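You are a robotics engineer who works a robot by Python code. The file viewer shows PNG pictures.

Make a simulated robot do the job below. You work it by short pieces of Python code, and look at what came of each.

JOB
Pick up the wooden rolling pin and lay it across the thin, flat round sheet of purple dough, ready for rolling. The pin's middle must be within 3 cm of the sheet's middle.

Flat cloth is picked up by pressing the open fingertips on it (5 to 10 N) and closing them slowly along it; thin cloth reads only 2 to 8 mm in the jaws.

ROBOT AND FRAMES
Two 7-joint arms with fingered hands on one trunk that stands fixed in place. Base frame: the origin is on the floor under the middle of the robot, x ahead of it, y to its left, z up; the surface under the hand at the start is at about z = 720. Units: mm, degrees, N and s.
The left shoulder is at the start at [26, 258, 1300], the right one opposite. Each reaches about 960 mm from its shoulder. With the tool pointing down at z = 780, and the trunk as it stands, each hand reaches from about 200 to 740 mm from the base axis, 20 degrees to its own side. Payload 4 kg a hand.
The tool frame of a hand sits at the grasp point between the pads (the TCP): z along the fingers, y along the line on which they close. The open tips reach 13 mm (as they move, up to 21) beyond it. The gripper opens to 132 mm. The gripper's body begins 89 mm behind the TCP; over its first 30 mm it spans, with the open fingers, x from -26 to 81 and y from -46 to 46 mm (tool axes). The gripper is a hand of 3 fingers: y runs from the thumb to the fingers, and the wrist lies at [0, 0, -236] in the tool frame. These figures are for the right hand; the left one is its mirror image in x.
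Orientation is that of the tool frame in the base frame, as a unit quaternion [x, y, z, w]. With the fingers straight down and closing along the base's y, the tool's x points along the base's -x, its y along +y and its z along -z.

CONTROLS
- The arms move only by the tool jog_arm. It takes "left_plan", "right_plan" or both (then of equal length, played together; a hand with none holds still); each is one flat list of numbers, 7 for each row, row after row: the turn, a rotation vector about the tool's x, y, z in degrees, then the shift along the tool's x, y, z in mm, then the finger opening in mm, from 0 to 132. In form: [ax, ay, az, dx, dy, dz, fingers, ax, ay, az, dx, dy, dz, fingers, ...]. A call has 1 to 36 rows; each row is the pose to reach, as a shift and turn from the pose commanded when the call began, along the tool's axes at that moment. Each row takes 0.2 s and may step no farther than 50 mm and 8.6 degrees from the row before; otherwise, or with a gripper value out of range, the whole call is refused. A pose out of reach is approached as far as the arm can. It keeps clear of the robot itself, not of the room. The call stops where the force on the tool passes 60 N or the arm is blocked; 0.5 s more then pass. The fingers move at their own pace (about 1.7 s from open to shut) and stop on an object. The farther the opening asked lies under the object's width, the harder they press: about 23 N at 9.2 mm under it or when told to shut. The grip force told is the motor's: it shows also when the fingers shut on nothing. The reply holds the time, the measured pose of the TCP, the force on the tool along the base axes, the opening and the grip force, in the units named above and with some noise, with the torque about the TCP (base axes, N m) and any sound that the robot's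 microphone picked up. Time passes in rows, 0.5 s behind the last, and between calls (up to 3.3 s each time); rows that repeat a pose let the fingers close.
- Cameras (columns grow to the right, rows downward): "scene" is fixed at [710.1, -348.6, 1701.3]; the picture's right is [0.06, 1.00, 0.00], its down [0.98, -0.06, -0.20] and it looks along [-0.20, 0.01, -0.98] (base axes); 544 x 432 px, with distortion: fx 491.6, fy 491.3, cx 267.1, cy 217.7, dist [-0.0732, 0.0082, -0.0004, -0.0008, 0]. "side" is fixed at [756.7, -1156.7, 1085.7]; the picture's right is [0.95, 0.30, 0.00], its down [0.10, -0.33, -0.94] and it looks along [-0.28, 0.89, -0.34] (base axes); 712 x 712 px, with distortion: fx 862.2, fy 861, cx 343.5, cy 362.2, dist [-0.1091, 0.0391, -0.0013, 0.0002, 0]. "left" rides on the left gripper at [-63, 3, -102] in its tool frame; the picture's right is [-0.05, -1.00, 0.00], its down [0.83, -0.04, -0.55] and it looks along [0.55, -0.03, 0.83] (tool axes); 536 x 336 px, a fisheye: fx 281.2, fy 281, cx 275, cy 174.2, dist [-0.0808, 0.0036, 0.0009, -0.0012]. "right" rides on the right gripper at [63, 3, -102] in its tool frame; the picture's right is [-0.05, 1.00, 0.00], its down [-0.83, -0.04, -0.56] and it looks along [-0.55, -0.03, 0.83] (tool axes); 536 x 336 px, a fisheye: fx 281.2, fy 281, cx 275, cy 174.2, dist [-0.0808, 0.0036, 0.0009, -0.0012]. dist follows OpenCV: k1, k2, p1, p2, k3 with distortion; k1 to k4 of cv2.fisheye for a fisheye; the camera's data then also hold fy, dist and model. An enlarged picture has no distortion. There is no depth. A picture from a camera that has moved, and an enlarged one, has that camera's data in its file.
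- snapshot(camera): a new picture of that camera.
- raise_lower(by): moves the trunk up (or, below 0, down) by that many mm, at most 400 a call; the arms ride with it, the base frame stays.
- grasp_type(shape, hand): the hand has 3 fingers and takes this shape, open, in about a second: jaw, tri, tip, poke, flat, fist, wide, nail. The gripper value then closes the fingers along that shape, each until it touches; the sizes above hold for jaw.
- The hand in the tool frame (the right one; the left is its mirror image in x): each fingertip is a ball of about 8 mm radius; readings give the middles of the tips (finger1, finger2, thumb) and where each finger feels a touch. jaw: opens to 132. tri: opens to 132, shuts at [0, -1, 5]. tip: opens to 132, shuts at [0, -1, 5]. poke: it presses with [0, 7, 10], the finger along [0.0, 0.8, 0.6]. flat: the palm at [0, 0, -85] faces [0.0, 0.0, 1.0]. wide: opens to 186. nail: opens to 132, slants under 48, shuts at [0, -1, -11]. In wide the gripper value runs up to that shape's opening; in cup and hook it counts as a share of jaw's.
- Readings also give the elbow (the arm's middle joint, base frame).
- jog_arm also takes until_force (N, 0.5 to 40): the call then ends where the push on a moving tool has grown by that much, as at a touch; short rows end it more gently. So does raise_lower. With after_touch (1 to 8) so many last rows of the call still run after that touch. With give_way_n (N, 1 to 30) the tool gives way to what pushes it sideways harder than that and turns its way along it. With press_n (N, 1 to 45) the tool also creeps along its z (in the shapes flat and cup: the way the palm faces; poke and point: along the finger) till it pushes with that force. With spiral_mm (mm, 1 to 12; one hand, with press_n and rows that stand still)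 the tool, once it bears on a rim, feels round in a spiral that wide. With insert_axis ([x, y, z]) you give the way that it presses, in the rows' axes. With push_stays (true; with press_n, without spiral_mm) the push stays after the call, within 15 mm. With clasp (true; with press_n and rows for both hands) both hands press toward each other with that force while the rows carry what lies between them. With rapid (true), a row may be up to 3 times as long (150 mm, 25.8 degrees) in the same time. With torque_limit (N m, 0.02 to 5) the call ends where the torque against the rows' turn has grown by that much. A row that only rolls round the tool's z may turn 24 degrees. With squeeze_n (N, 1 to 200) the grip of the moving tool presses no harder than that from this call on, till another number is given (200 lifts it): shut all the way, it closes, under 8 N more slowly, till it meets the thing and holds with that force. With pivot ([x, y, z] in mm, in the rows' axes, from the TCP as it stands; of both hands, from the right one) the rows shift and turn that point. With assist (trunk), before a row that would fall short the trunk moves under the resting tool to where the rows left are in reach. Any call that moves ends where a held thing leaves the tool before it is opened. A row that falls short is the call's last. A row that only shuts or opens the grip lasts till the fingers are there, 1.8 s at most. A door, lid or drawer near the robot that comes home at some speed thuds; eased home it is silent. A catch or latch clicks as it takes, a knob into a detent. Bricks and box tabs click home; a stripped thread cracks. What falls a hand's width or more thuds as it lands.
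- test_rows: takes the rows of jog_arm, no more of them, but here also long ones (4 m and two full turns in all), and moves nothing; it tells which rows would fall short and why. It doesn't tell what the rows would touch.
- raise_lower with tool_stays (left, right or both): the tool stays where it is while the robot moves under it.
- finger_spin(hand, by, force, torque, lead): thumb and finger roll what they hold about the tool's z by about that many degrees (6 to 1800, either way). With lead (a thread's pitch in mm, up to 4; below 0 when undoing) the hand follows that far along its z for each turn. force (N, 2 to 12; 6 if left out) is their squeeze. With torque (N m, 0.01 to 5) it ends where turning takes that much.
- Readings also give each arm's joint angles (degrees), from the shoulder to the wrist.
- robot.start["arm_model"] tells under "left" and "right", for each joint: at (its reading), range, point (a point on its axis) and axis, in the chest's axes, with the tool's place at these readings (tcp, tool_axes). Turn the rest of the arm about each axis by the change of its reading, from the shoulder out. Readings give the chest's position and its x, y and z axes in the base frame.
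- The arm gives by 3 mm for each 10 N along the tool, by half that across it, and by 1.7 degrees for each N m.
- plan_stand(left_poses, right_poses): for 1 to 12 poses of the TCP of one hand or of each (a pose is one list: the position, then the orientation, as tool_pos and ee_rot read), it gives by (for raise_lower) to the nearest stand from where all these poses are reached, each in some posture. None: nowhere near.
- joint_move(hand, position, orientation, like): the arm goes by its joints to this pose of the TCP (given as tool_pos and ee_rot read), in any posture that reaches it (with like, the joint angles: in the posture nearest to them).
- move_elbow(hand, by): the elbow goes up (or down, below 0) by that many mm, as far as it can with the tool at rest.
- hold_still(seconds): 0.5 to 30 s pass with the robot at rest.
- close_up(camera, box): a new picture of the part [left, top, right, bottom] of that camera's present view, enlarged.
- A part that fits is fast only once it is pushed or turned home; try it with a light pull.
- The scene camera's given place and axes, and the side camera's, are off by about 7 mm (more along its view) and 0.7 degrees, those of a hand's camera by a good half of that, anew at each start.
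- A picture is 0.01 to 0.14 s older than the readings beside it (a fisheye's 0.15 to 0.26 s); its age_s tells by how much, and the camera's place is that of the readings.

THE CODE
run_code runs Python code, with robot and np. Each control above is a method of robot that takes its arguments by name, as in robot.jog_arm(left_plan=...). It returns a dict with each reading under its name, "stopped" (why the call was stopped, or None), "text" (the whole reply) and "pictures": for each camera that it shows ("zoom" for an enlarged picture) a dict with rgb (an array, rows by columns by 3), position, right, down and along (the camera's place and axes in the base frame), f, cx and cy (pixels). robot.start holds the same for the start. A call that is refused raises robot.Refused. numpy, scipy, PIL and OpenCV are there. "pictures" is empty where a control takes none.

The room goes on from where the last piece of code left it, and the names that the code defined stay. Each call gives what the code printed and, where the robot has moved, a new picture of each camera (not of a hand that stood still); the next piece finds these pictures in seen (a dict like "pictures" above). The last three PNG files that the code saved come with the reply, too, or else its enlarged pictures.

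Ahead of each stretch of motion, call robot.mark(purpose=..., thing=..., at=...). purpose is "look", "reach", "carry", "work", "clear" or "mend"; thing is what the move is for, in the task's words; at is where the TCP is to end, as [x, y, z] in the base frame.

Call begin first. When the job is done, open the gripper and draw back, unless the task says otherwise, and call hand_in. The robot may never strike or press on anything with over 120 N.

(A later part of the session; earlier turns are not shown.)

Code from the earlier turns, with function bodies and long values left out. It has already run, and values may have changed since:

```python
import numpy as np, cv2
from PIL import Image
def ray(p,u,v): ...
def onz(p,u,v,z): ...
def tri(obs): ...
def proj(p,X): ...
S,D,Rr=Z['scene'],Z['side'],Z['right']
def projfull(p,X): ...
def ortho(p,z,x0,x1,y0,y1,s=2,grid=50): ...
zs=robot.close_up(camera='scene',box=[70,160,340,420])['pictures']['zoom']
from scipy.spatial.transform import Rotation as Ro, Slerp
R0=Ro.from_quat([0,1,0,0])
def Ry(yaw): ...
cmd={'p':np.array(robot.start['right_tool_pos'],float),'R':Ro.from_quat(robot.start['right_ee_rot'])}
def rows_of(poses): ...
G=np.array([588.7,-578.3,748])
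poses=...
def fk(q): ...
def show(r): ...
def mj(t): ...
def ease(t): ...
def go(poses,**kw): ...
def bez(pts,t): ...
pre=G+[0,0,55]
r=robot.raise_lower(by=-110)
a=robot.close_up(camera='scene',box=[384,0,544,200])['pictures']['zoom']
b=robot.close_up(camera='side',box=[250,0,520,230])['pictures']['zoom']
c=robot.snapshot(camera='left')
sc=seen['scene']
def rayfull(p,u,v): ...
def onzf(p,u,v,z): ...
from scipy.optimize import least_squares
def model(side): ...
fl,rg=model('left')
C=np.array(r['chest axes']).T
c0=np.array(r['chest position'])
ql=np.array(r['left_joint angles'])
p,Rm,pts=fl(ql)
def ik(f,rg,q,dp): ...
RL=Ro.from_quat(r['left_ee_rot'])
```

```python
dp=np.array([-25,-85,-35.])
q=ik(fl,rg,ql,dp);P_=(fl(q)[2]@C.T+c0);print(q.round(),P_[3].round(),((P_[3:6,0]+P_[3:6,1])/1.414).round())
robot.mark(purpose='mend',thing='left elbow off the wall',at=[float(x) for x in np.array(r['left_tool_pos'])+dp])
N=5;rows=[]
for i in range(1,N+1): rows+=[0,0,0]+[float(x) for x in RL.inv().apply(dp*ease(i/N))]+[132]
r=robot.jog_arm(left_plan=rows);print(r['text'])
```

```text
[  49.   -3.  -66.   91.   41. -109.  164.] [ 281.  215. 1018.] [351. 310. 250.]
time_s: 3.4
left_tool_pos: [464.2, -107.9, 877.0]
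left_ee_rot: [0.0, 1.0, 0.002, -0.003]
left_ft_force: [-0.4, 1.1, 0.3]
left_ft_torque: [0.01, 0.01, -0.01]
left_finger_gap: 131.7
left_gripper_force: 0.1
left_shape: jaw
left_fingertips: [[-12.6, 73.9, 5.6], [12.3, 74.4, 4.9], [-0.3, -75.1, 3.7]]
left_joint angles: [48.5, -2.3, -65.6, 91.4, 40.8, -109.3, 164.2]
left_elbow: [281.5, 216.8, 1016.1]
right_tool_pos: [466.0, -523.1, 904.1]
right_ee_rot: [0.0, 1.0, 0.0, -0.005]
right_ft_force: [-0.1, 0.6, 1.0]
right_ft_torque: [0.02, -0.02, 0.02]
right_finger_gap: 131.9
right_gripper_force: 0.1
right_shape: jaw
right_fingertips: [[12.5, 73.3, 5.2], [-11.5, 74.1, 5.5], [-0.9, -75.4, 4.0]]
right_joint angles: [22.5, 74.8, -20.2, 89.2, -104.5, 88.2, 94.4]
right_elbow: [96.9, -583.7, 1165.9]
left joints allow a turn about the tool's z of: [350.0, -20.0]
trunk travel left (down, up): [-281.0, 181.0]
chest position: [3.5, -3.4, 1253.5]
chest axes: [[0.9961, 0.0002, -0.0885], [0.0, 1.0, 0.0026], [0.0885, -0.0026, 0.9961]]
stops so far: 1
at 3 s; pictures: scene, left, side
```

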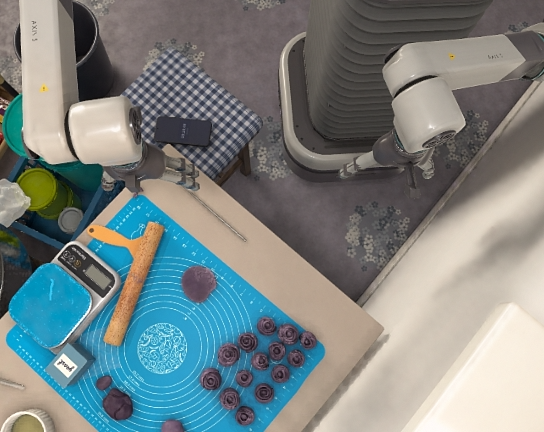

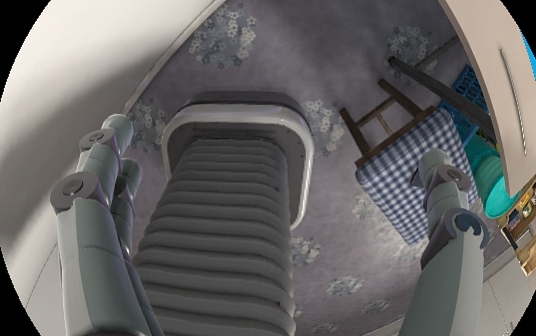

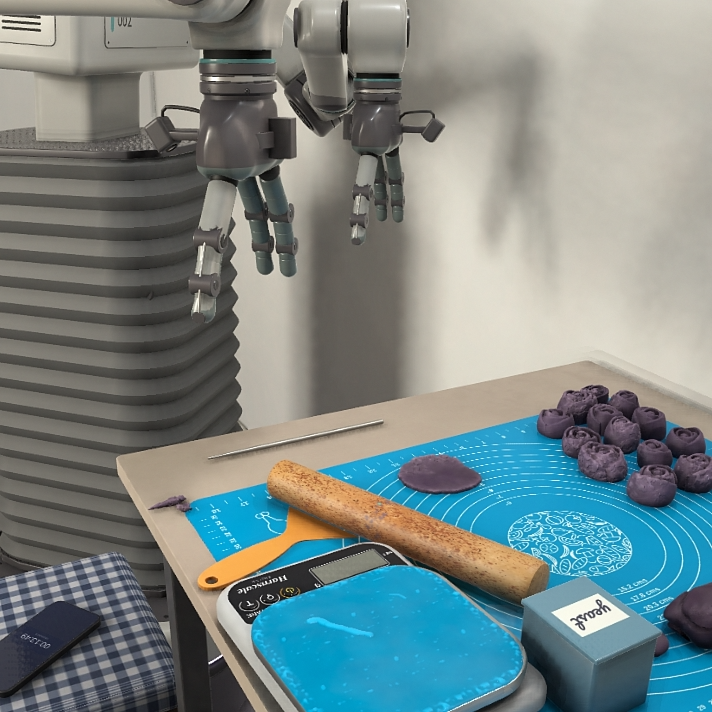

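```python
zr2=robot.close_up(camera='right',box=[120,60,380,310])['pictures']['zoom']
cmd['p']=np.array(r['right_tool_pos'],float);cmd['R']=Ro.from_quat(r['right_ee_rot'])
p0=cmd['p'].copy();sl=Slerp([0,1],Ro.concatenate([cmd['R'],Ry(-21.4)]))
N=8
poses=[(bez([p0,[pre[0],pre[1],p0[2]-35],pre],ease(i/N)),sl(ease(i/N)),62) for i in range(1,N+1)]
t=robot.test_rows(right_plan=rows_of(poses+[(G,Ry(-21.4),62)]))['text'];print(t)
assert t.startswith('every row')
robot.mark(purpose='reach',thing='wooden rolling pin',at=[float(x) for x in pre])
r=go(poses);print(r['left_elbow'])
zr3=robot.close_up(camera='right',box=[130,20,430,320])['pictures']['zoom']
sd=robot.close_up(camera='side',box=[250,370,560,620])['pictures']['zoom']
```

```text
every row is in reach
right fingertips at the last pose, as now bent (base frame): [[604.0, -503.0, 744.0], [626.0, -512.0, 745.0], [561.0, -646.0, 745.0]]
None {'left_tool_pos': [464.5, -108.0, 877.5], 'left_ft_force': [-0.4, 0.2, -0.2], 'right_tool_pos': [588.2, -577.1, 804.1], 'right_ee_rot': [0.187, 0.982, 0.001, 0.001], 'right_ft_force': [-0.4, 0.7, -0.9], 'right_ft_torque': [0.0, -0.01, -0.02], 'right_finger_gap': 62.1, 'right_gripper_force': 0.1, 'right_shape': 'jaw', 'right_fingertips': [[12.3, 38.1, 5.3], [-12.3, 38.8, 5.0], [-0.2, -40.9, 4.0]], 'right_joint angles': [47.9, 48.6, -28.5, 46.1, -125.7, 84.5, 94.3], 'right_elbow': [220.7, -503.6, 1098.4], 'chest position': [2.5, -3.2, 1254.8]}
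  > time_s: 6.2
  > right joints allow a turn about the tool's z of: [80.0, -260.0]
  > stops so far: 1
[281.9, 214.8, 1015.3]
at 6 s; pictures: scene, right, side, 026_zoom.png, 029_zoom.png, 030_zoom.png
```

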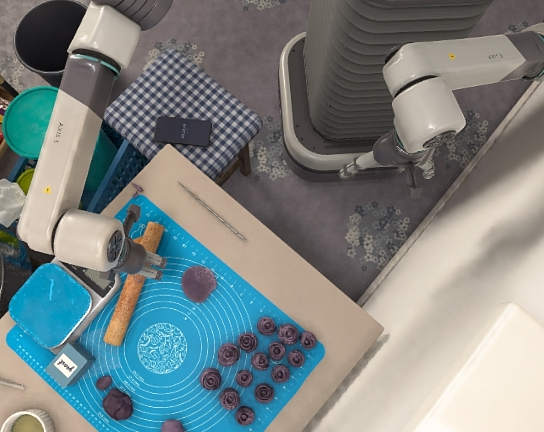

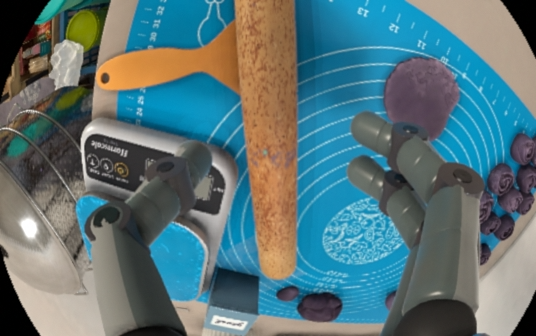

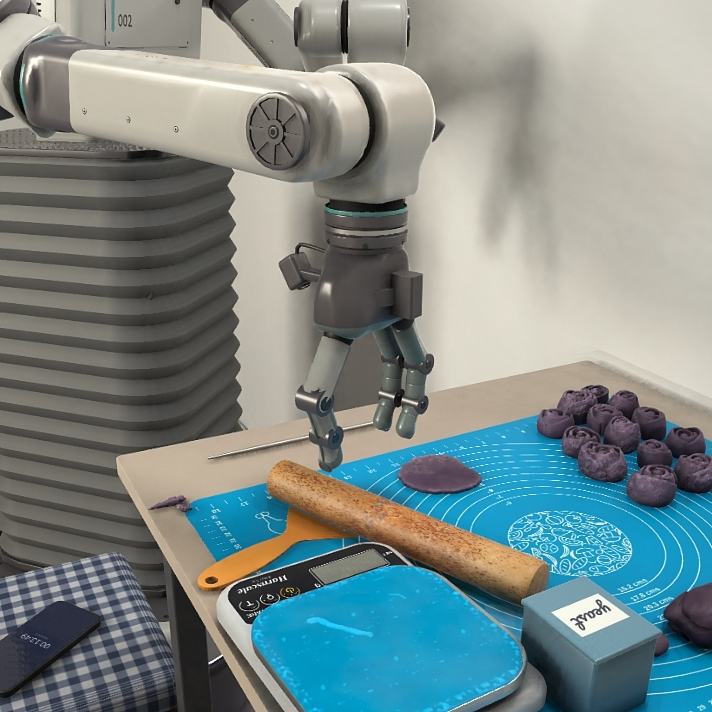

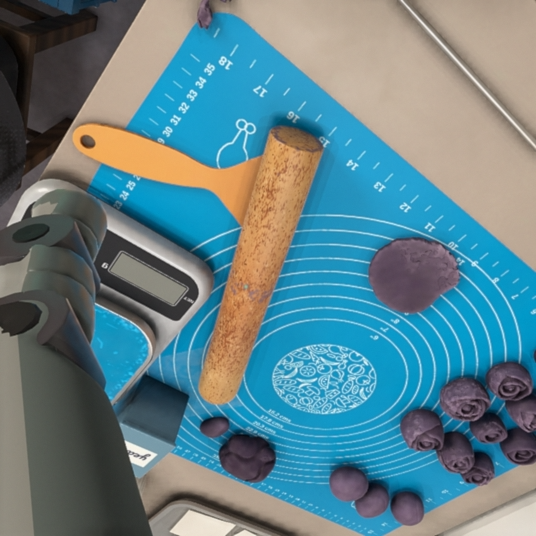

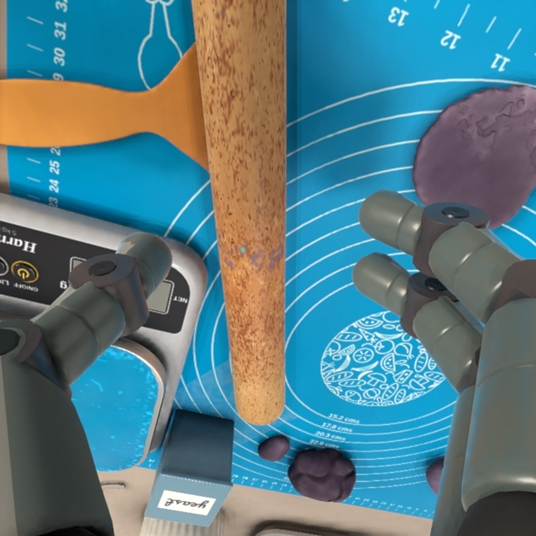

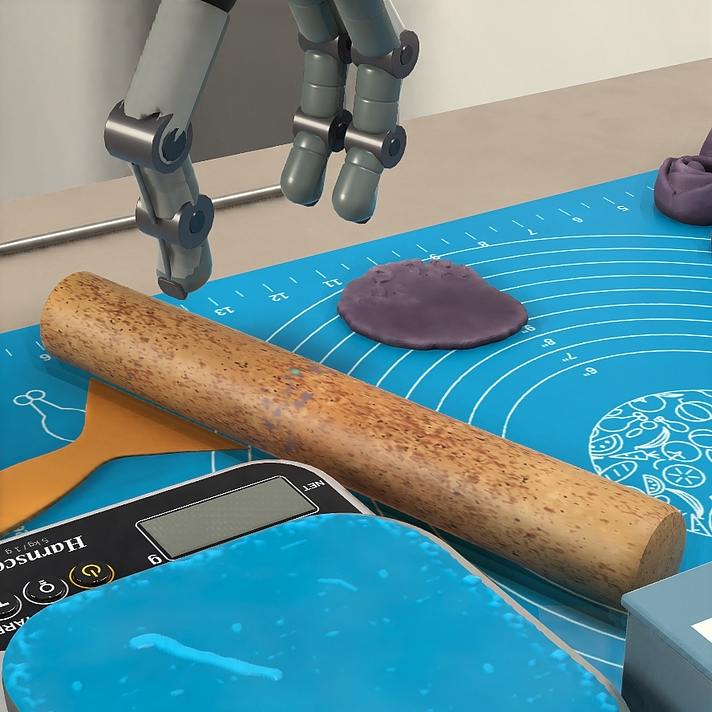

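```python
Rh=Ro.from_quat(r['right_ee_rot']);ph=np.array(r['right_tool_pos'])
tips=Rh.apply(np.array(r['right_fingertips']))+ph
print(tips.round(1))
print('hand',[proj(zr3,t).round(1) for t in tips]);print('side',[proj(sd,t).round(1) for t in tips])
# match mat features between views through top-down maps
views={'h1':Rr,'h2':zr2,'h3':zr3,'sc':zs,'sd':sd}
def orth(p,z,x0,x1,y0,y1,s=2):
    xs=np.arange(x0,x1,1/s);ys=np.arange(y0,y1,1/s)
    Y,X=np.meshgrid(ys,xs);uv=projfull(p,np.stack([X,Y,np.full_like(X,z)],-1)).astype(np.float32)
    return cv2.remap(np.ascontiguousarray(p['rgb']),uv[...,0],uv[...,1],cv2.INTER_CUBIC)
feats={'13':(545,-505),'12':(563,-474),'11':(581,-455),'pat':(740,-545),'leg':(515,-590)}
obs=[]
for fn,(x,y) in feats.items():
    h=22 if fn=='pat' else 11
    T=orth(zr2,722,x-h,x+h,y-h,y+h)[...,0]
    for vn,p in views.items():
        I=orth(p,722,x-h-22,x+h+22,y-h-22,y+h+22)[...,0]
        m=cv2.matchTemplate(cv2.GaussianBlur(I,(0,0),1),cv2.GaussianBlur(T,(0,0),1),cv2.TM_CCOEFF_NORMED);_,s,_,loc=cv2.minMaxLoc(m)
        d=(loc[1]/2-22,loc[0]/2-22);print(fn,vn,round(s,2),d)
        if s>0.7: obs.append((fn,vn,proj(p,[x+d[0],y+d[1],722])))
im=cv2.resize(zr3['rgb'],None,fx=2,fy=2,interpolation=cv2.INTER_CUBIC)
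for t in tips:
    u=proj(zr3,t)*2+0.5;rad=8.5*zr3['f']/((t-zr3['position'])@zr3['along'])*2;cv2.circle(im,(int(u[0]),int(u[1])),int(rad),(255,0,0),1)
Image.fromarray(im).save('a.png')
im=sd['rgb'].copy()
for t in tips:
    u=proj(sd,t);rad=8.5*sd['f']/((t-sd['position'])@sd['along']);cv2.circle(im,(int(u[0]),int(u[1])),int(rad),(255,0,0),1)
Image.fromarray(im).save('b.png')
```

```text
[[ 590.8 -537.1  798.9]
 [ 613.9 -545.5  799.2]
 [ 573.4 -615.2  800. ]]
hand [array([367.3, 219.4]), array([361.4, 283.6]), array([130.1, 265.8])]
side [array([294.9, 184.2]), array([352. , 200.7]), array([179.8, 268. ])]
13 h1 0.99 (0.0, 1.5)
13 h2 0.99 (0.0, 0.0)
13 h3 0.92 (20.0, 19.0)
13 sc 0.97 (8.0, -12.5)
13 sd 0.95 (22.0, 14.5)
12 h1 1.0 (0.0, 1.5)
12 h2 1.0 (0.0, 0.0)
12 h3 0.96 (2.5, 0.5)
12 sc 0.98 (8.0, -12.5)
12 sd 0.96 (5.0, -4.0)
11 h1 1.0 (0.0, 1.5)
11 h2 1.0 (0.0, 0.0)
11 h3 0.95 (2.5, 0.5)
11 sc 0.92 (8.0, -12.5)
11 sd 0.75 (5.0, -4.0)
pat h1 0.98 (0.0, 1.5)
pat h2 1.0 (0.0, 0.0)
pat h3 0.96 (2.5, 0.0)
pat sc 0.92 (8.5, -12.5)
pat sd 0.38 (5.0, -5.5)
leg h1 0.98 (-0.5, 1.5)
leg h2 1.0 (0.0, 0.0)
leg h3 0.97 (2.5, 0.5)
leg sc 0.97 (8.0, -12.5)
leg sd 0.97 (4.0, -4.0)
at 6 s; pictures: a.png, b.png
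```

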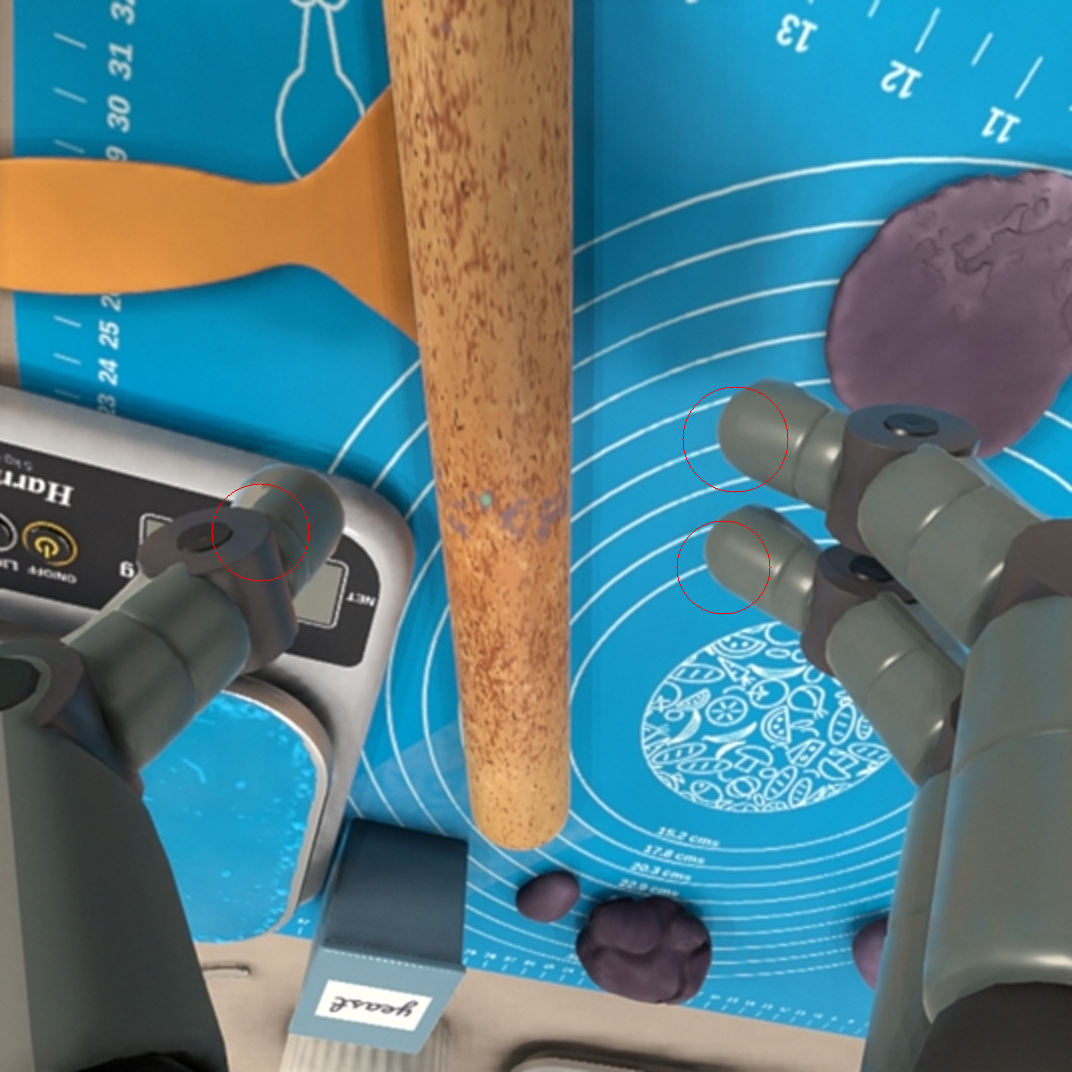

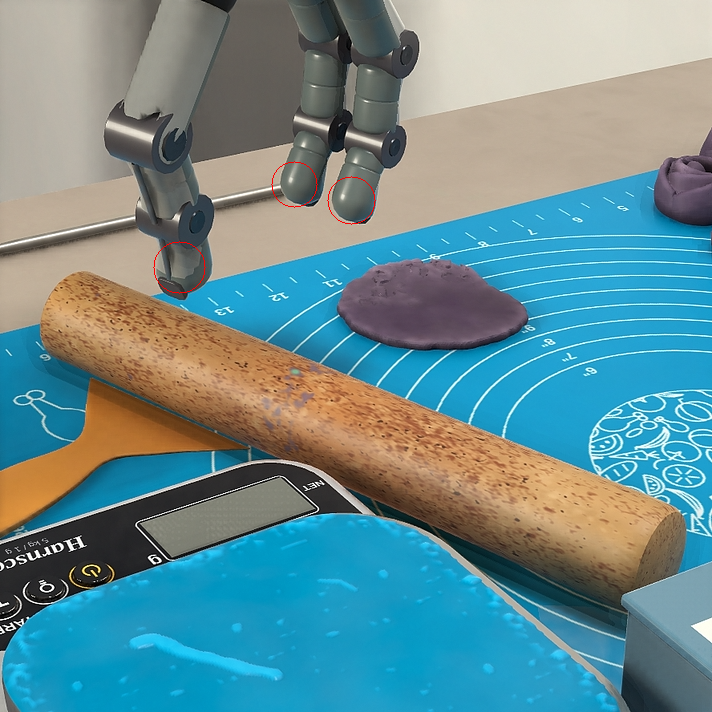

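```python
views.update({'S':S,'D':D})
grp={'h1':0,'h2':0,'h3':0,'sc':1,'S':1,'sd':2,'D':2}
O=[o for o in obs if o[0]!='13']
O+=[('hole','h1',(68,134)),('hole','h2',(87,143)),('hole','S',(134,96)),('hole','D',(55,438)),('pw','h3',(24,272)),('pw','h1',(58,252)),('pw','sd',(92,573)),('pw','S',(100,176)),('gr','h3',(243,249.5)),('gr','sd',(294,372))]
O+=[('gr','h1',proj(Rr,[613.3,-592,740]))]
K=[(tips[0],'h3',(385,215)),(tips[1],'h3',(376,275.5)),(tips[2],'h3',(147.5,256)),(tips[0],'sd',(301,184)),(tips[1],'sd',(353,200)),(tips[2],'sd',(188,268))]
names=sorted({o[0] for o in O})
init={**{k:[*v,722] for k,v in feats.items()},'hole':[508,-688,723],'pw':[578,-709,743],'gr':[610,-595,757]}
def fix(p,e):
    B=np.stack([p['right'],p['down'],p['along']],1);B2=B@Ro.from_rotvec(np.radians(e[3:])).as_matrix()
    q=dict(p);q['position']=p['position']+B@e[:3];q['right'],q['down'],q['along']=B2.T;return q
def res(x):
    E=x[:18].reshape(3,6);X=dict(zip(names,x[18:].reshape(-1,3)));out=[]
    for fn,vn,uv in O:
        p=fix(views[vn],E[grp[vn]]);out+=list((proj(p,X[fn])-uv)*np.linalg.norm(X[fn]-p['position'])/p['f']/0.7)
    for X_,vn,uv in K:
        p=fix(views[vn],E[grp[vn]]);out+=list((proj(p,X_)-uv)*np.linalg.norm(X_-p['position'])/p['f']/1.0)
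    out+=list(E[0]/[3,3,3,.3,.3,.3])+list(E[1]/[5,5,9,.5,.5,.5])+list(E[2]/[5,5,9,.5,.5,.5])
    out+=[(X[k][2]-X['pat'][2])/0.3 for k in('12','11','leg')]
    return np.array(out)
s=least_squares(res,np.r_[np.zeros(18),np.array([init[n] for n in names],float).ravel()])
E=s.x[:18].reshape(3,6);print(E.round(2),np.abs(s.fun).max().round(1));XX=dict(zip(names,s.x[18:].reshape(-1,3)));print({k:v.round(1) for k,v in XX.items()})
V={k:fix(p,E[grp[k]]) for k,p in views.items()}
zm=XX['pat'][2]
print('near',tri([(V['S'],290,80),(V['h1'],287,131),(V['h2'],296,139)]),'far',tri([(V['S'],183,367),(V['sd'],660,558)]))
print('dough',tri([(V['S'],393,224),(V['D'],437,259),(V['h1'],412,285),(V['h2'],414,275)]))
# silhouette points of the pin
sil=[('h3',192,0),('h3',286,0),('h3',209,175),('h3',286,175),('h3',232,370),('h3',285,370),('sd',220,325),('sd',560,460),('sd',400,500),('sd',120,390),('S',244,150),('S',285,163),('S',182,310),('S',222,322)]
def rs(x):
    a=np.array([620,x[0],x[1]]);u=np.array([np.cos(np.radians(x[2])),np.sin(np.radians(x[2])),0]);o_=[]
    for vn,uu,vv in sil:
        o,d=ray(V[vn],uu,vv);n=np.cross(u,d);o_.append(abs((o-a)@n)/np.linalg.norm(n)-x[3])
    return o_
f=least_squares(rs,[-595,739,-21,17],loss='soft_l1');print(f.x.round(1),np.round(f.fun,1))
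Image.fromarray(ortho(V['h3'],zm+12,530,680,-680,-520,s=5,grid=10)).save('a.png')
Image.fromarray(ortho(V['S'],zm+14,490,760,-700,-420,s=3,grid=20)).save('b.png')
```

```text
[[-4.42  2.29  0.76 -0.08 -0.34 -0.09]
 [ 2.25 -1.29 -1.7   0.24  0.26  0.17]
 [ 1.53 -0.79 -0.69 -0.06 -0.28  0.07]] 1.8
{'11': array([ 583.7, -460.9,  722.4]), '12': array([ 565.7, -479.8,  722.4]), 'gr': array([ 605.5, -595.3,  756.5]), 'hole': array([ 506.3, -688. ,  726.1]), 'leg': array([ 517.3, -595.8,  722.5]), 'pat': array([ 743. , -551.4,  722.4]), 'pw': array([ 575.7, -708.3,  745.8])}
near (array([ 504.9, -551.4,  743.4]), [0.1, 0.5, 0.6]) far (array([ 732.9, -642.1,  739.9]), [0.1, 0.1])
dough (array([ 628.5, -472.1,  723.1]), [0.5, 0.4, 0.6, 0.9])
[-596.9  739.1  -22.2   17.1] [-0.  -0.2  1.1  0.1  0.6 -0.1 -0.   0.  -3.1  1.  -0.5  1.2 -0.8 -0.5]
at 6 s; pictures: a.png, b.png
```

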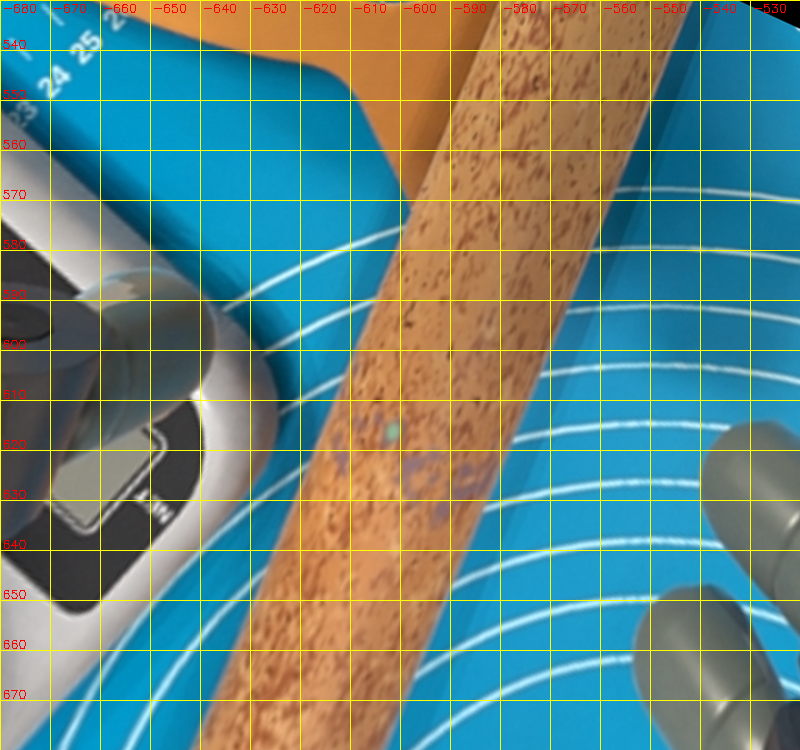

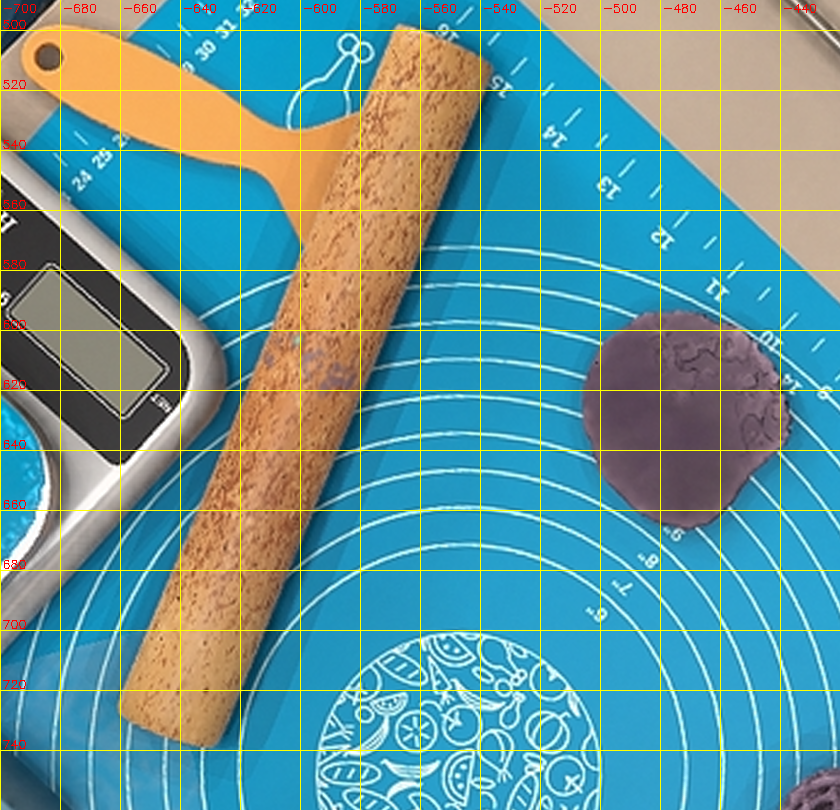

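```python
yaw=-22.0;u=np.array([np.cos(np.radians(yaw)),np.sin(np.radians(yaw)),0])
M=np.array([619,-596.6,739.5]);off=27
G=M-off*u;G[2]=741.0
robot.mark(purpose='reach',thing='wooden rolling pin',at=[float(x) for x in G])
p0=cmd['p'].copy();sl=Slerp([0,1],Ro.concatenate([cmd['R'],Ry(yaw)]))
N=6
poses=[(bez([p0,[G[0],G[1],790],[G[0],G[1],770],G],ease(i/N)),sl(min(1,2*ease(i/N))),56) for i in range(1,N+1)]
r=go(poses)
if r['stopped'] is None and np.linalg.norm(r['right_ft_force'])<4:
    r=go([(G,Ry(yaw),15)])
    print(r['text'])
sd2=robot.close_up(camera='side',box=[250,370,560,620])['pictures']['zoom']
```

```text
None {'left_tool_pos': [464.6, -107.9, 877.4], 'left_ft_force': [-0.2, 1.0, 0.2], 'right_tool_pos': [594.2, -584.7, 739.7], 'right_ee_rot': [0.189, 0.982, 0.0, -0.001], 'right_ft_force': [0.6, -0.9, -0.1], 'right_ft_torque': [-0.02, -0.01, -0.02], 'right_finger_gap': 56.4, 'right_gripper_force': 0.1, 'right_shape': 'jaw', 'right_fingertips': [[12.4, 36.1, 4.8], [-11.7, 35.8, 5.4], [-0.2, -36.2, 4.4]], 'right_joint angles': [51.3, 42.1, -29.8, 30.4, -128.4, 75.9, 88.1], 'right_elbow': [247.8, -473.0, 1088.8], 'chest position': [2.8, -3.1, 1254.8]}
  > time_s: 7.8
  > right joints allow a turn about the tool's z of: [80.0, -260.0]
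  > stops so far: 1
None {'left_tool_pos': [464.7, -108.0, 877.3], 'left_ft_force': [0.2, -0.1, -0.6], 'right_tool_pos': [593.5, -584.5, 741.5], 'right_ee_rot': [0.191, 0.982, 0.0, 0.0], 'right_ft_force': [0.7, 0.5, -0.9], 'right_mean force': [0.18, -0.2, 0.01], 'right_ft_torque': [0.02, 0.02, 0.0], 'right_finger_gap': 32.9, 'right_gripper_force': 23.3, 'right_shape': 'jaw', 'right_fingertips': [[11.8, 23.2, 3.7], [-11.6, 23.3, 3.7], [-0.1, -22.2, 2.2]], 'right_touch': [[12.2, 17.9, 3.5], [-12.5, 18.3, 2.5], [0.0, -17.6, 2.1]], 'right_joint angles': [51.1, 42.3, -29.8, 30.8, -128.3, 76.0, 88.3], 'right_elbow': [247.7, -476.3, 1090.7], 'chest position': [3.0, -3.3, 1254.8]}
  > time_s: 9.8
  > right joints allow a turn about the tool's z of: [80.0, -260.0]
  > stops so far: 1
time_s: 9.8
left_tool_pos: [464.7, -108.0, 877.3]
left_ee_rot: [0.0, 1.0, 0.002, -0.003]
left_ft_force: [0.2, -0.1, -0.6]
left_mean force: [-0.11, -0.14, -0.01]
left_ft_torque: [-0.02, 0.0, 0.0]
left_finger_gap: 131.7
left_gripper_force: 0.1
left_shape: jaw
left_fingertips: [[-12.6, 73.9, 5.6], [12.3, 74.4, 4.9], [-0.3, -75.1, 3.7]]
left_joint angles: [48.5, -2.4, -65.6, 91.5, 40.8, -109.5, 164.3]
left_elbow: [278.8, 216.6, 1016.4]
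right_tool_pos: [593.5, -584.5, 741.5]
right_ee_rot: [0.191, 0.982, 0.0, 0.0]
right_ft_force: [0.7, 0.5, -0.9]
right_mean force: [0.18, -0.2, 0.01]
right_ft_torque: [0.02, 0.02, 0.0]
right_finger_gap: 32.9
right_gripper_force: 23.3
right_shape: jaw
right_fingertips: [[11.8, 23.2, 3.7], [-11.6, 23.3, 3.7], [-0.1, -22.2, 2.2]]
right_touch: [[12.2, 17.9, 3.5], [-12.5, 18.3, 2.5], [0.0, -17.6, 2.1]]
right_joint angles: [51.1, 42.3, -29.8, 30.8, -128.3, 76.0, 88.3]
right_elbow: [247.7, -476.3, 1090.7]
right joints allow a turn about the tool's z of: [80.0, -260.0]
trunk travel left (down, up): [-281.0, 181.0]
chest position: [3.0, -3.3, 1254.8]
chest axes: [[0.996, 0.0002, -0.0894], [0.0, 1.0, 0.0026], [0.0894, -0.0025, 0.996]]
stops so far: 1
at 10 s; pictures: scene, right, side, 034_zoom.png
```

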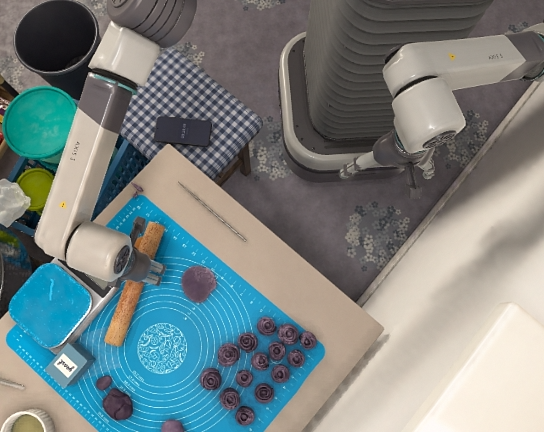

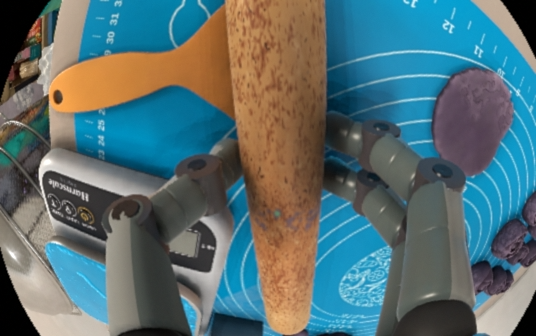

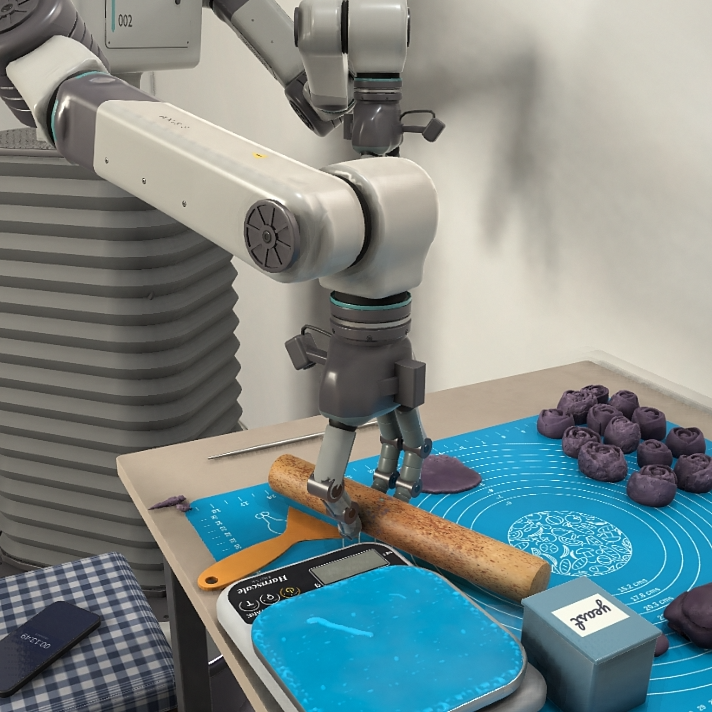

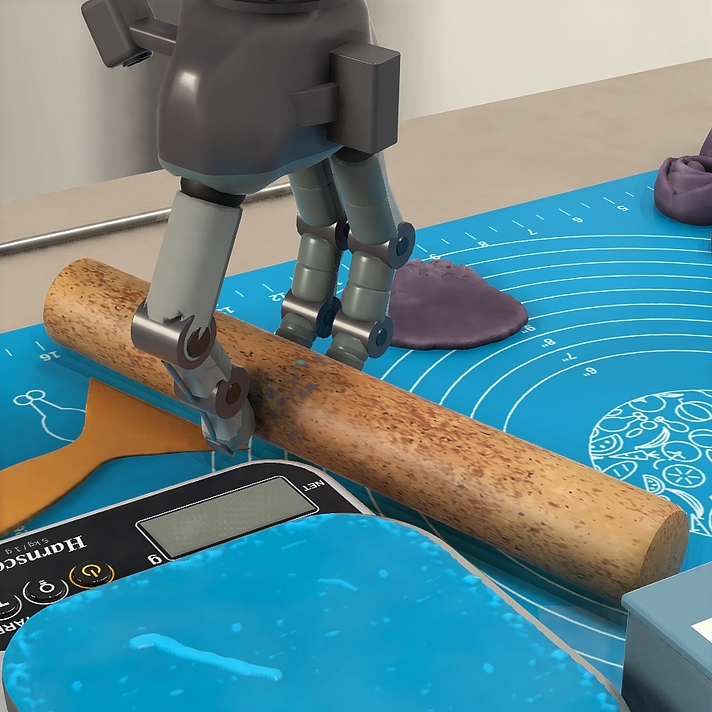

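```python
yaw2=-5.0;u2=np.array([np.cos(np.radians(yaw2)),np.sin(np.radians(yaw2)),0])
Dc=np.array([628,-472,0.]);H=Dc-off*u2;H[2]=768
robot.mark(purpose='carry',thing='wooden rolling pin',at=[float(H[0]),float(H[1]),746.0])
p0=cmd['p'].copy();N=11
poses=[]
for i in range(1,N+1):
    t=ease(i/N);p=bez([p0,p0+[0,0,55],H+[0,0,32],H],t)
    w=np.clip((p[1]-p0[1])/(H[1]-p0[1]),0,1)
    poses.append((p,Ry(yaw+(yaw2-yaw)*w),15))
r=go(poses)
sd3=robot.close_up(camera='side',box=[290,330,640,620])['pictures']['zoom']
sc3=robot.close_up(camera='scene',box=[120,200,280,380])['pictures']['zoom']
hr3=robot.close_up(camera='right',box=[130,20,430,320])['pictures']['zoom']
```

```text
None {'left_tool_pos': [464.7, -108.0, 877.4], 'left_ft_force': [0.8, 0.2, -0.1], 'right_tool_pos': [601.7, -468.8, 768.4], 'right_ee_rot': [0.045, 0.999, -0.001, 0.002], 'right_ft_force': [0.4, 0.1, -0.8], 'right_ft_torque': [0.01, 0.05, -0.03], 'right_finger_gap': 32.9, 'right_gripper_force': 22.7, 'right_shape': 'jaw', 'right_fingertips': [[11.8, 23.2, 3.7], [-11.6, 23.3, 3.7], [-0.1, -22.2, 2.2]], 'right_touch': [[11.1, 17.5, 2.8], [-11.9, 17.1, 4.4], [0.6, -16.5, 2.3]], 'right_joint angles': [44.8, 42.9, -32.1, 54.6, -128.2, 83.3, 90.8], 'right_elbow': [225.0, -474.3, 1069.7], 'chest position': [3.2, -3.2, 1255.9]}
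  > time_s: 12.5
  > right joints allow a turn about the tool's z of: [90.0, -260.0]
  > stops so far: 1
at 12 s; pictures: scene, right, side, 037_zoom.png, 038_zoom.png, 039_zoom.png
```

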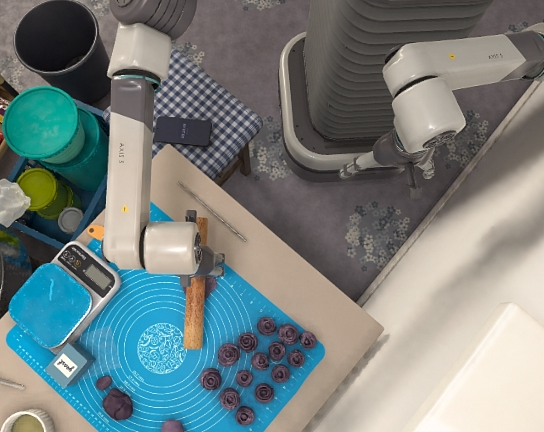

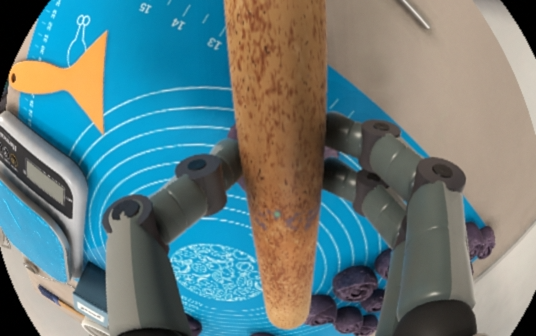

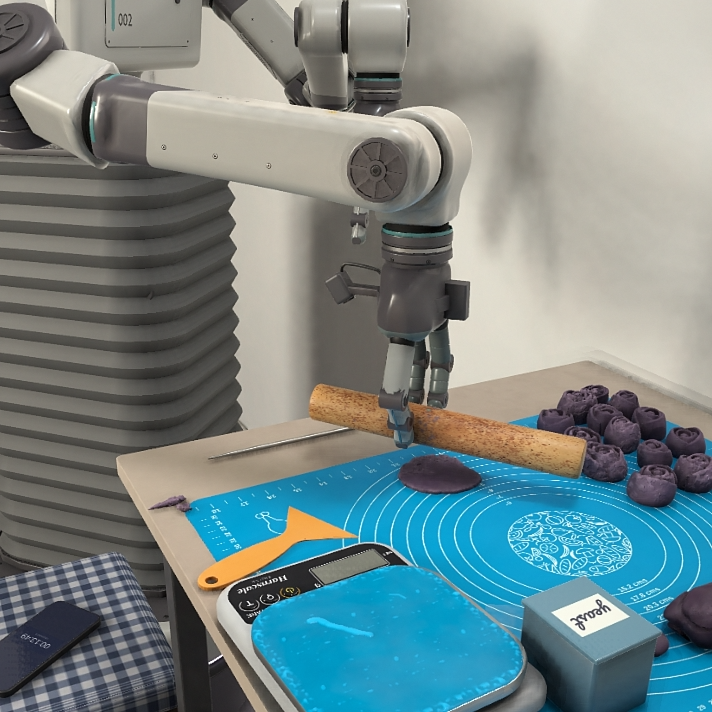

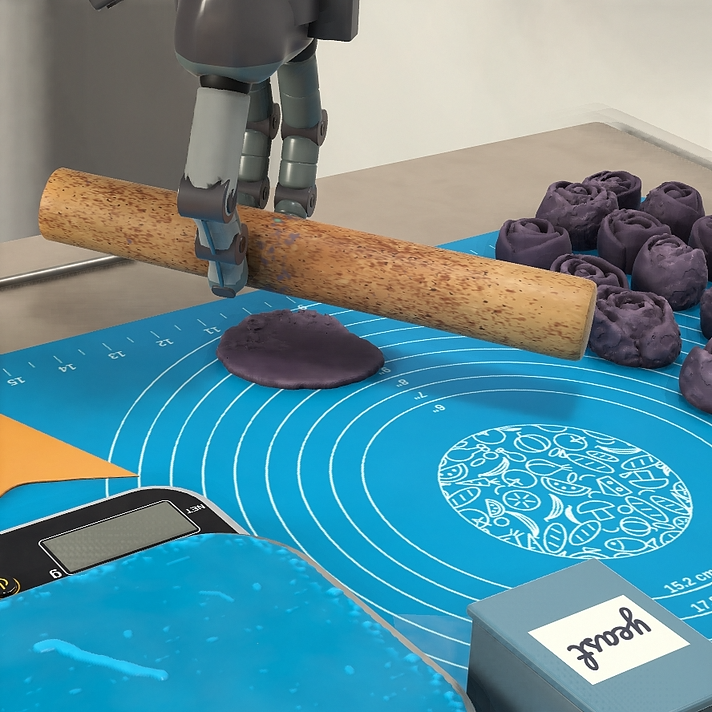

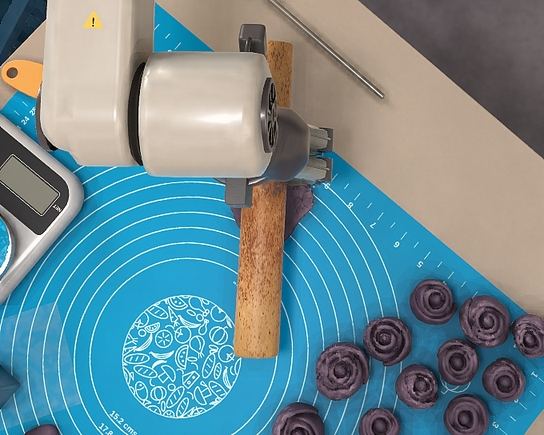

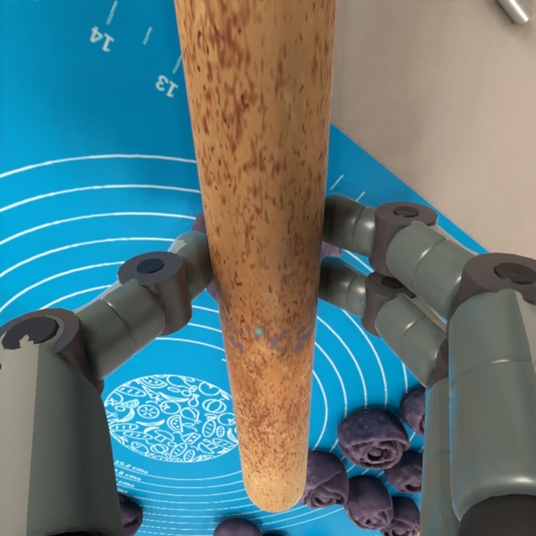

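```python
A=fix(sd3,E[2]);B=fix(sc3,E[1])
n_,_=tri([(A,45,205),(B,274,42)]);f_,_2=tri([(A,590,320),(B,256,356)])
print(n_,_,f_,_2,(n_+f_)/2,np.linalg.norm(f_-n_));d=f_-n_
print('yaw',np.degrees(np.arctan2(d[1],d[0])),'pitch',np.degrees(np.arcsin(d[2]/np.linalg.norm(d))))
# dough thickness from its outline in the side view against the top view
zd=robot.close_up(camera='side',box=[385,440,495,505])['pictures']['zoom'];Zd=fix(zd,E[2])
Sv=V['S'];hsv=cv2.cvtColor(Sv['rgb'],cv2.COLOR_RGB2HSV)
m=((hsv[...,0]>125)&(hsv[...,0]<175)).astype(np.uint8);m[:170]=0;m[280:]=0;m[:,:340]=0;m[:,450:]=0
cn=max(cv2.findContours(m,cv2.RETR_EXTERNAL,cv2.CHAIN_APPROX_NONE)[0],key=len)[:,0]
ol=np.array([onz(Sv,a_,b_,725) for a_,b_ in cn]);mm=cv2.moments(ol[:,:2].astype(np.float32));print('sheet',mm['m10']/mm['m00'],mm['m01']/mm['m00'],ol.min(0),ol.max(0))
im=zd['rgb'].copy()
for z_,col in ((722.4,(255,255,0)),(727.4,(255,0,0))):
    q=ol.copy();q[:,2]=z_;cv2.polylines(im,[projfull(Zd,q).round().astype(np.int32)],True,col,1)
Image.fromarray(im).save('a.png')
```

```text
[ 503.9 -459.7  773.2] [1.5, 1.5] [ 751.4 -484.   762.8] [0.3, 0.3] [ 627.65 -471.85  768.  ] 248.90741250513213
yaw -5.607431960691771 pitch -2.394664007731639
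sheet 627.271202624063 -474.04837501479443 [ 592.87079395 -507.05647101  725.        ] [ 665.31514549 -438.62859471  725.        ]
at 12 s; pictures: a.png
```

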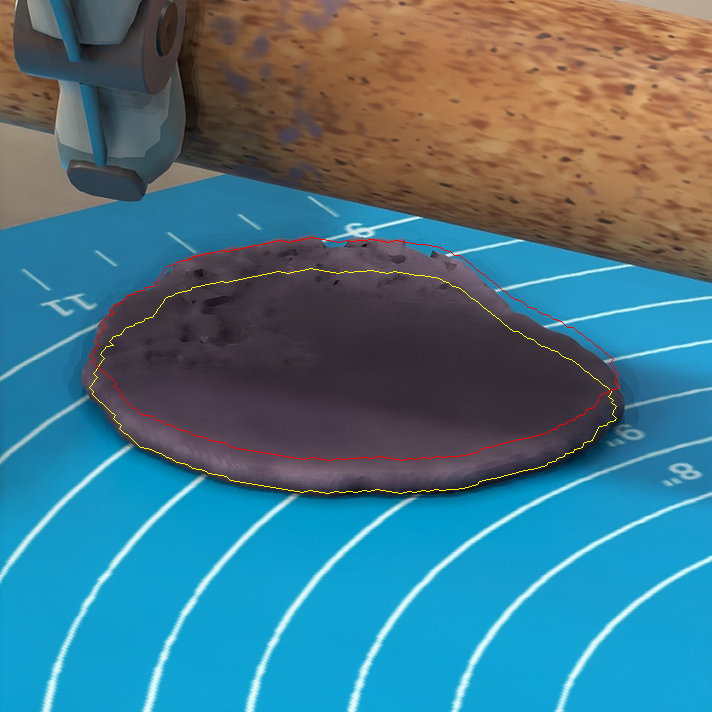

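```python
def Rp(yaw,pit): return Ro.from_euler('z',yaw,degrees=True)*Ro.from_euler('y',pit,degrees=True)*R0
T=H+[0,-1.5,0];T[2]=741
robot.mark(purpose='carry',thing='wooden rolling pin',at=[float(T[0]),float(T[1]),743.0])
zs_=[764,759,754,750,747,745,743.5,742.2,741]
poses=[]
for i,z_ in enumerate(zs_):
    w=min(1,(i+1)/4);p=H*(1-w)+T*w;p[2]=z_;poses.append((p,Rp(yaw2,-2.4*w),15))
r=go(poses,until_force=2.5);print(r['text'])
sd4=robot.close_up(camera='side',box=[290,330,640,620])['pictures']['zoom']
zd=robot.close_up(camera='side',box=[375,420,505,515])['pictures']['zoom']
```

```text
None {'left_tool_pos': [464.6, -108.0, 877.4], 'left_ft_force': [-0.3, -0.5, -0.5], 'right_tool_pos': [600.1, -468.6, 743.4], 'right_ee_rot': [0.043, 0.999, 0.0, 0.023], 'right_ft_force': [0.2, -0.2, -1.6], 'right_ft_torque': [0.02, 0.04, 0.02], 'right_finger_gap': 32.9, 'right_gripper_force': 23.1, 'right_shape': 'jaw', 'right_fingertips': [[11.8, 23.2, 3.7], [-11.6, 23.3, 3.7], [-0.1, -22.2, 2.2]], 'right_touch': [[10.7, 17.8, 2.8], [-12.0, 18.1, 4.7], [-0.4, -16.0, 1.5]], 'right_joint angles': [42.4, 42.5, -31.9, 53.8, -128.1, 78.3, 90.1], 'right_elbow': [218.6, -474.7, 1059.7], 'chest position': [3.1, -3.2, 1255.9]}
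  > time_s: 15.0
  > right joints allow a turn about the tool's z of: [90.0, -260.0]
  > stops so far: 1
time_s: 15.0
left_tool_pos: [464.6, -108.0, 877.4]
left_ee_rot: [0.0, 1.0, 0.002, -0.003]
left_ft_force: [-0.3, -0.5, -0.5]
left_ft_torque: [0.0, 0.0, 0.01]
left_finger_gap: 131.7
left_gripper_force: 0.2
left_shape: jaw
left_fingertips: [[-12.6, 73.9, 5.6], [12.3, 74.4, 4.9], [-0.3, -75.1, 3.7]]
left_joint angles: [48.4, -2.4, -65.7, 91.3, 40.7, -109.3, 164.3]
left_elbow: [280.6, 215.4, 1019.6]
right_tool_pos: [600.1, -468.6, 743.4]
right_ee_rot: [0.043, 0.999, 0.0, 0.023]
right_ft_force: [0.2, -0.2, -1.6]
right_ft_torque: [0.02, 0.04, 0.02]
right_finger_gap: 32.9
right_gripper_force: 23.1
right_shape: jaw
right_fingertips: [[11.8, 23.2, 3.7], [-11.6, 23.3, 3.7], [-0.1, -22.2, 2.2]]
right_touch: [[10.7, 17.8, 2.8], [-12.0, 18.1, 4.7], [-0.4, -16.0, 1.5]]
right_joint angles: [42.4, 42.5, -31.9, 53.8, -128.1, 78.3, 90.1]
right_elbow: [218.6, -474.7, 1059.7]
right joints allow a turn about the tool's z of: [90.0, -260.0]
trunk travel left (down, up): [-281.0, 181.0]
chest position: [3.1, -3.2, 1255.9]
chest axes: [[0.9961, 0.0002, -0.0884], [0.0, 1.0, 0.0023], [0.0884, -0.0023, 0.9961]]
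stops so far: 1
at 15 s; pictures: scene, right, side, 043_zoom.png, 044_zoom.png
```

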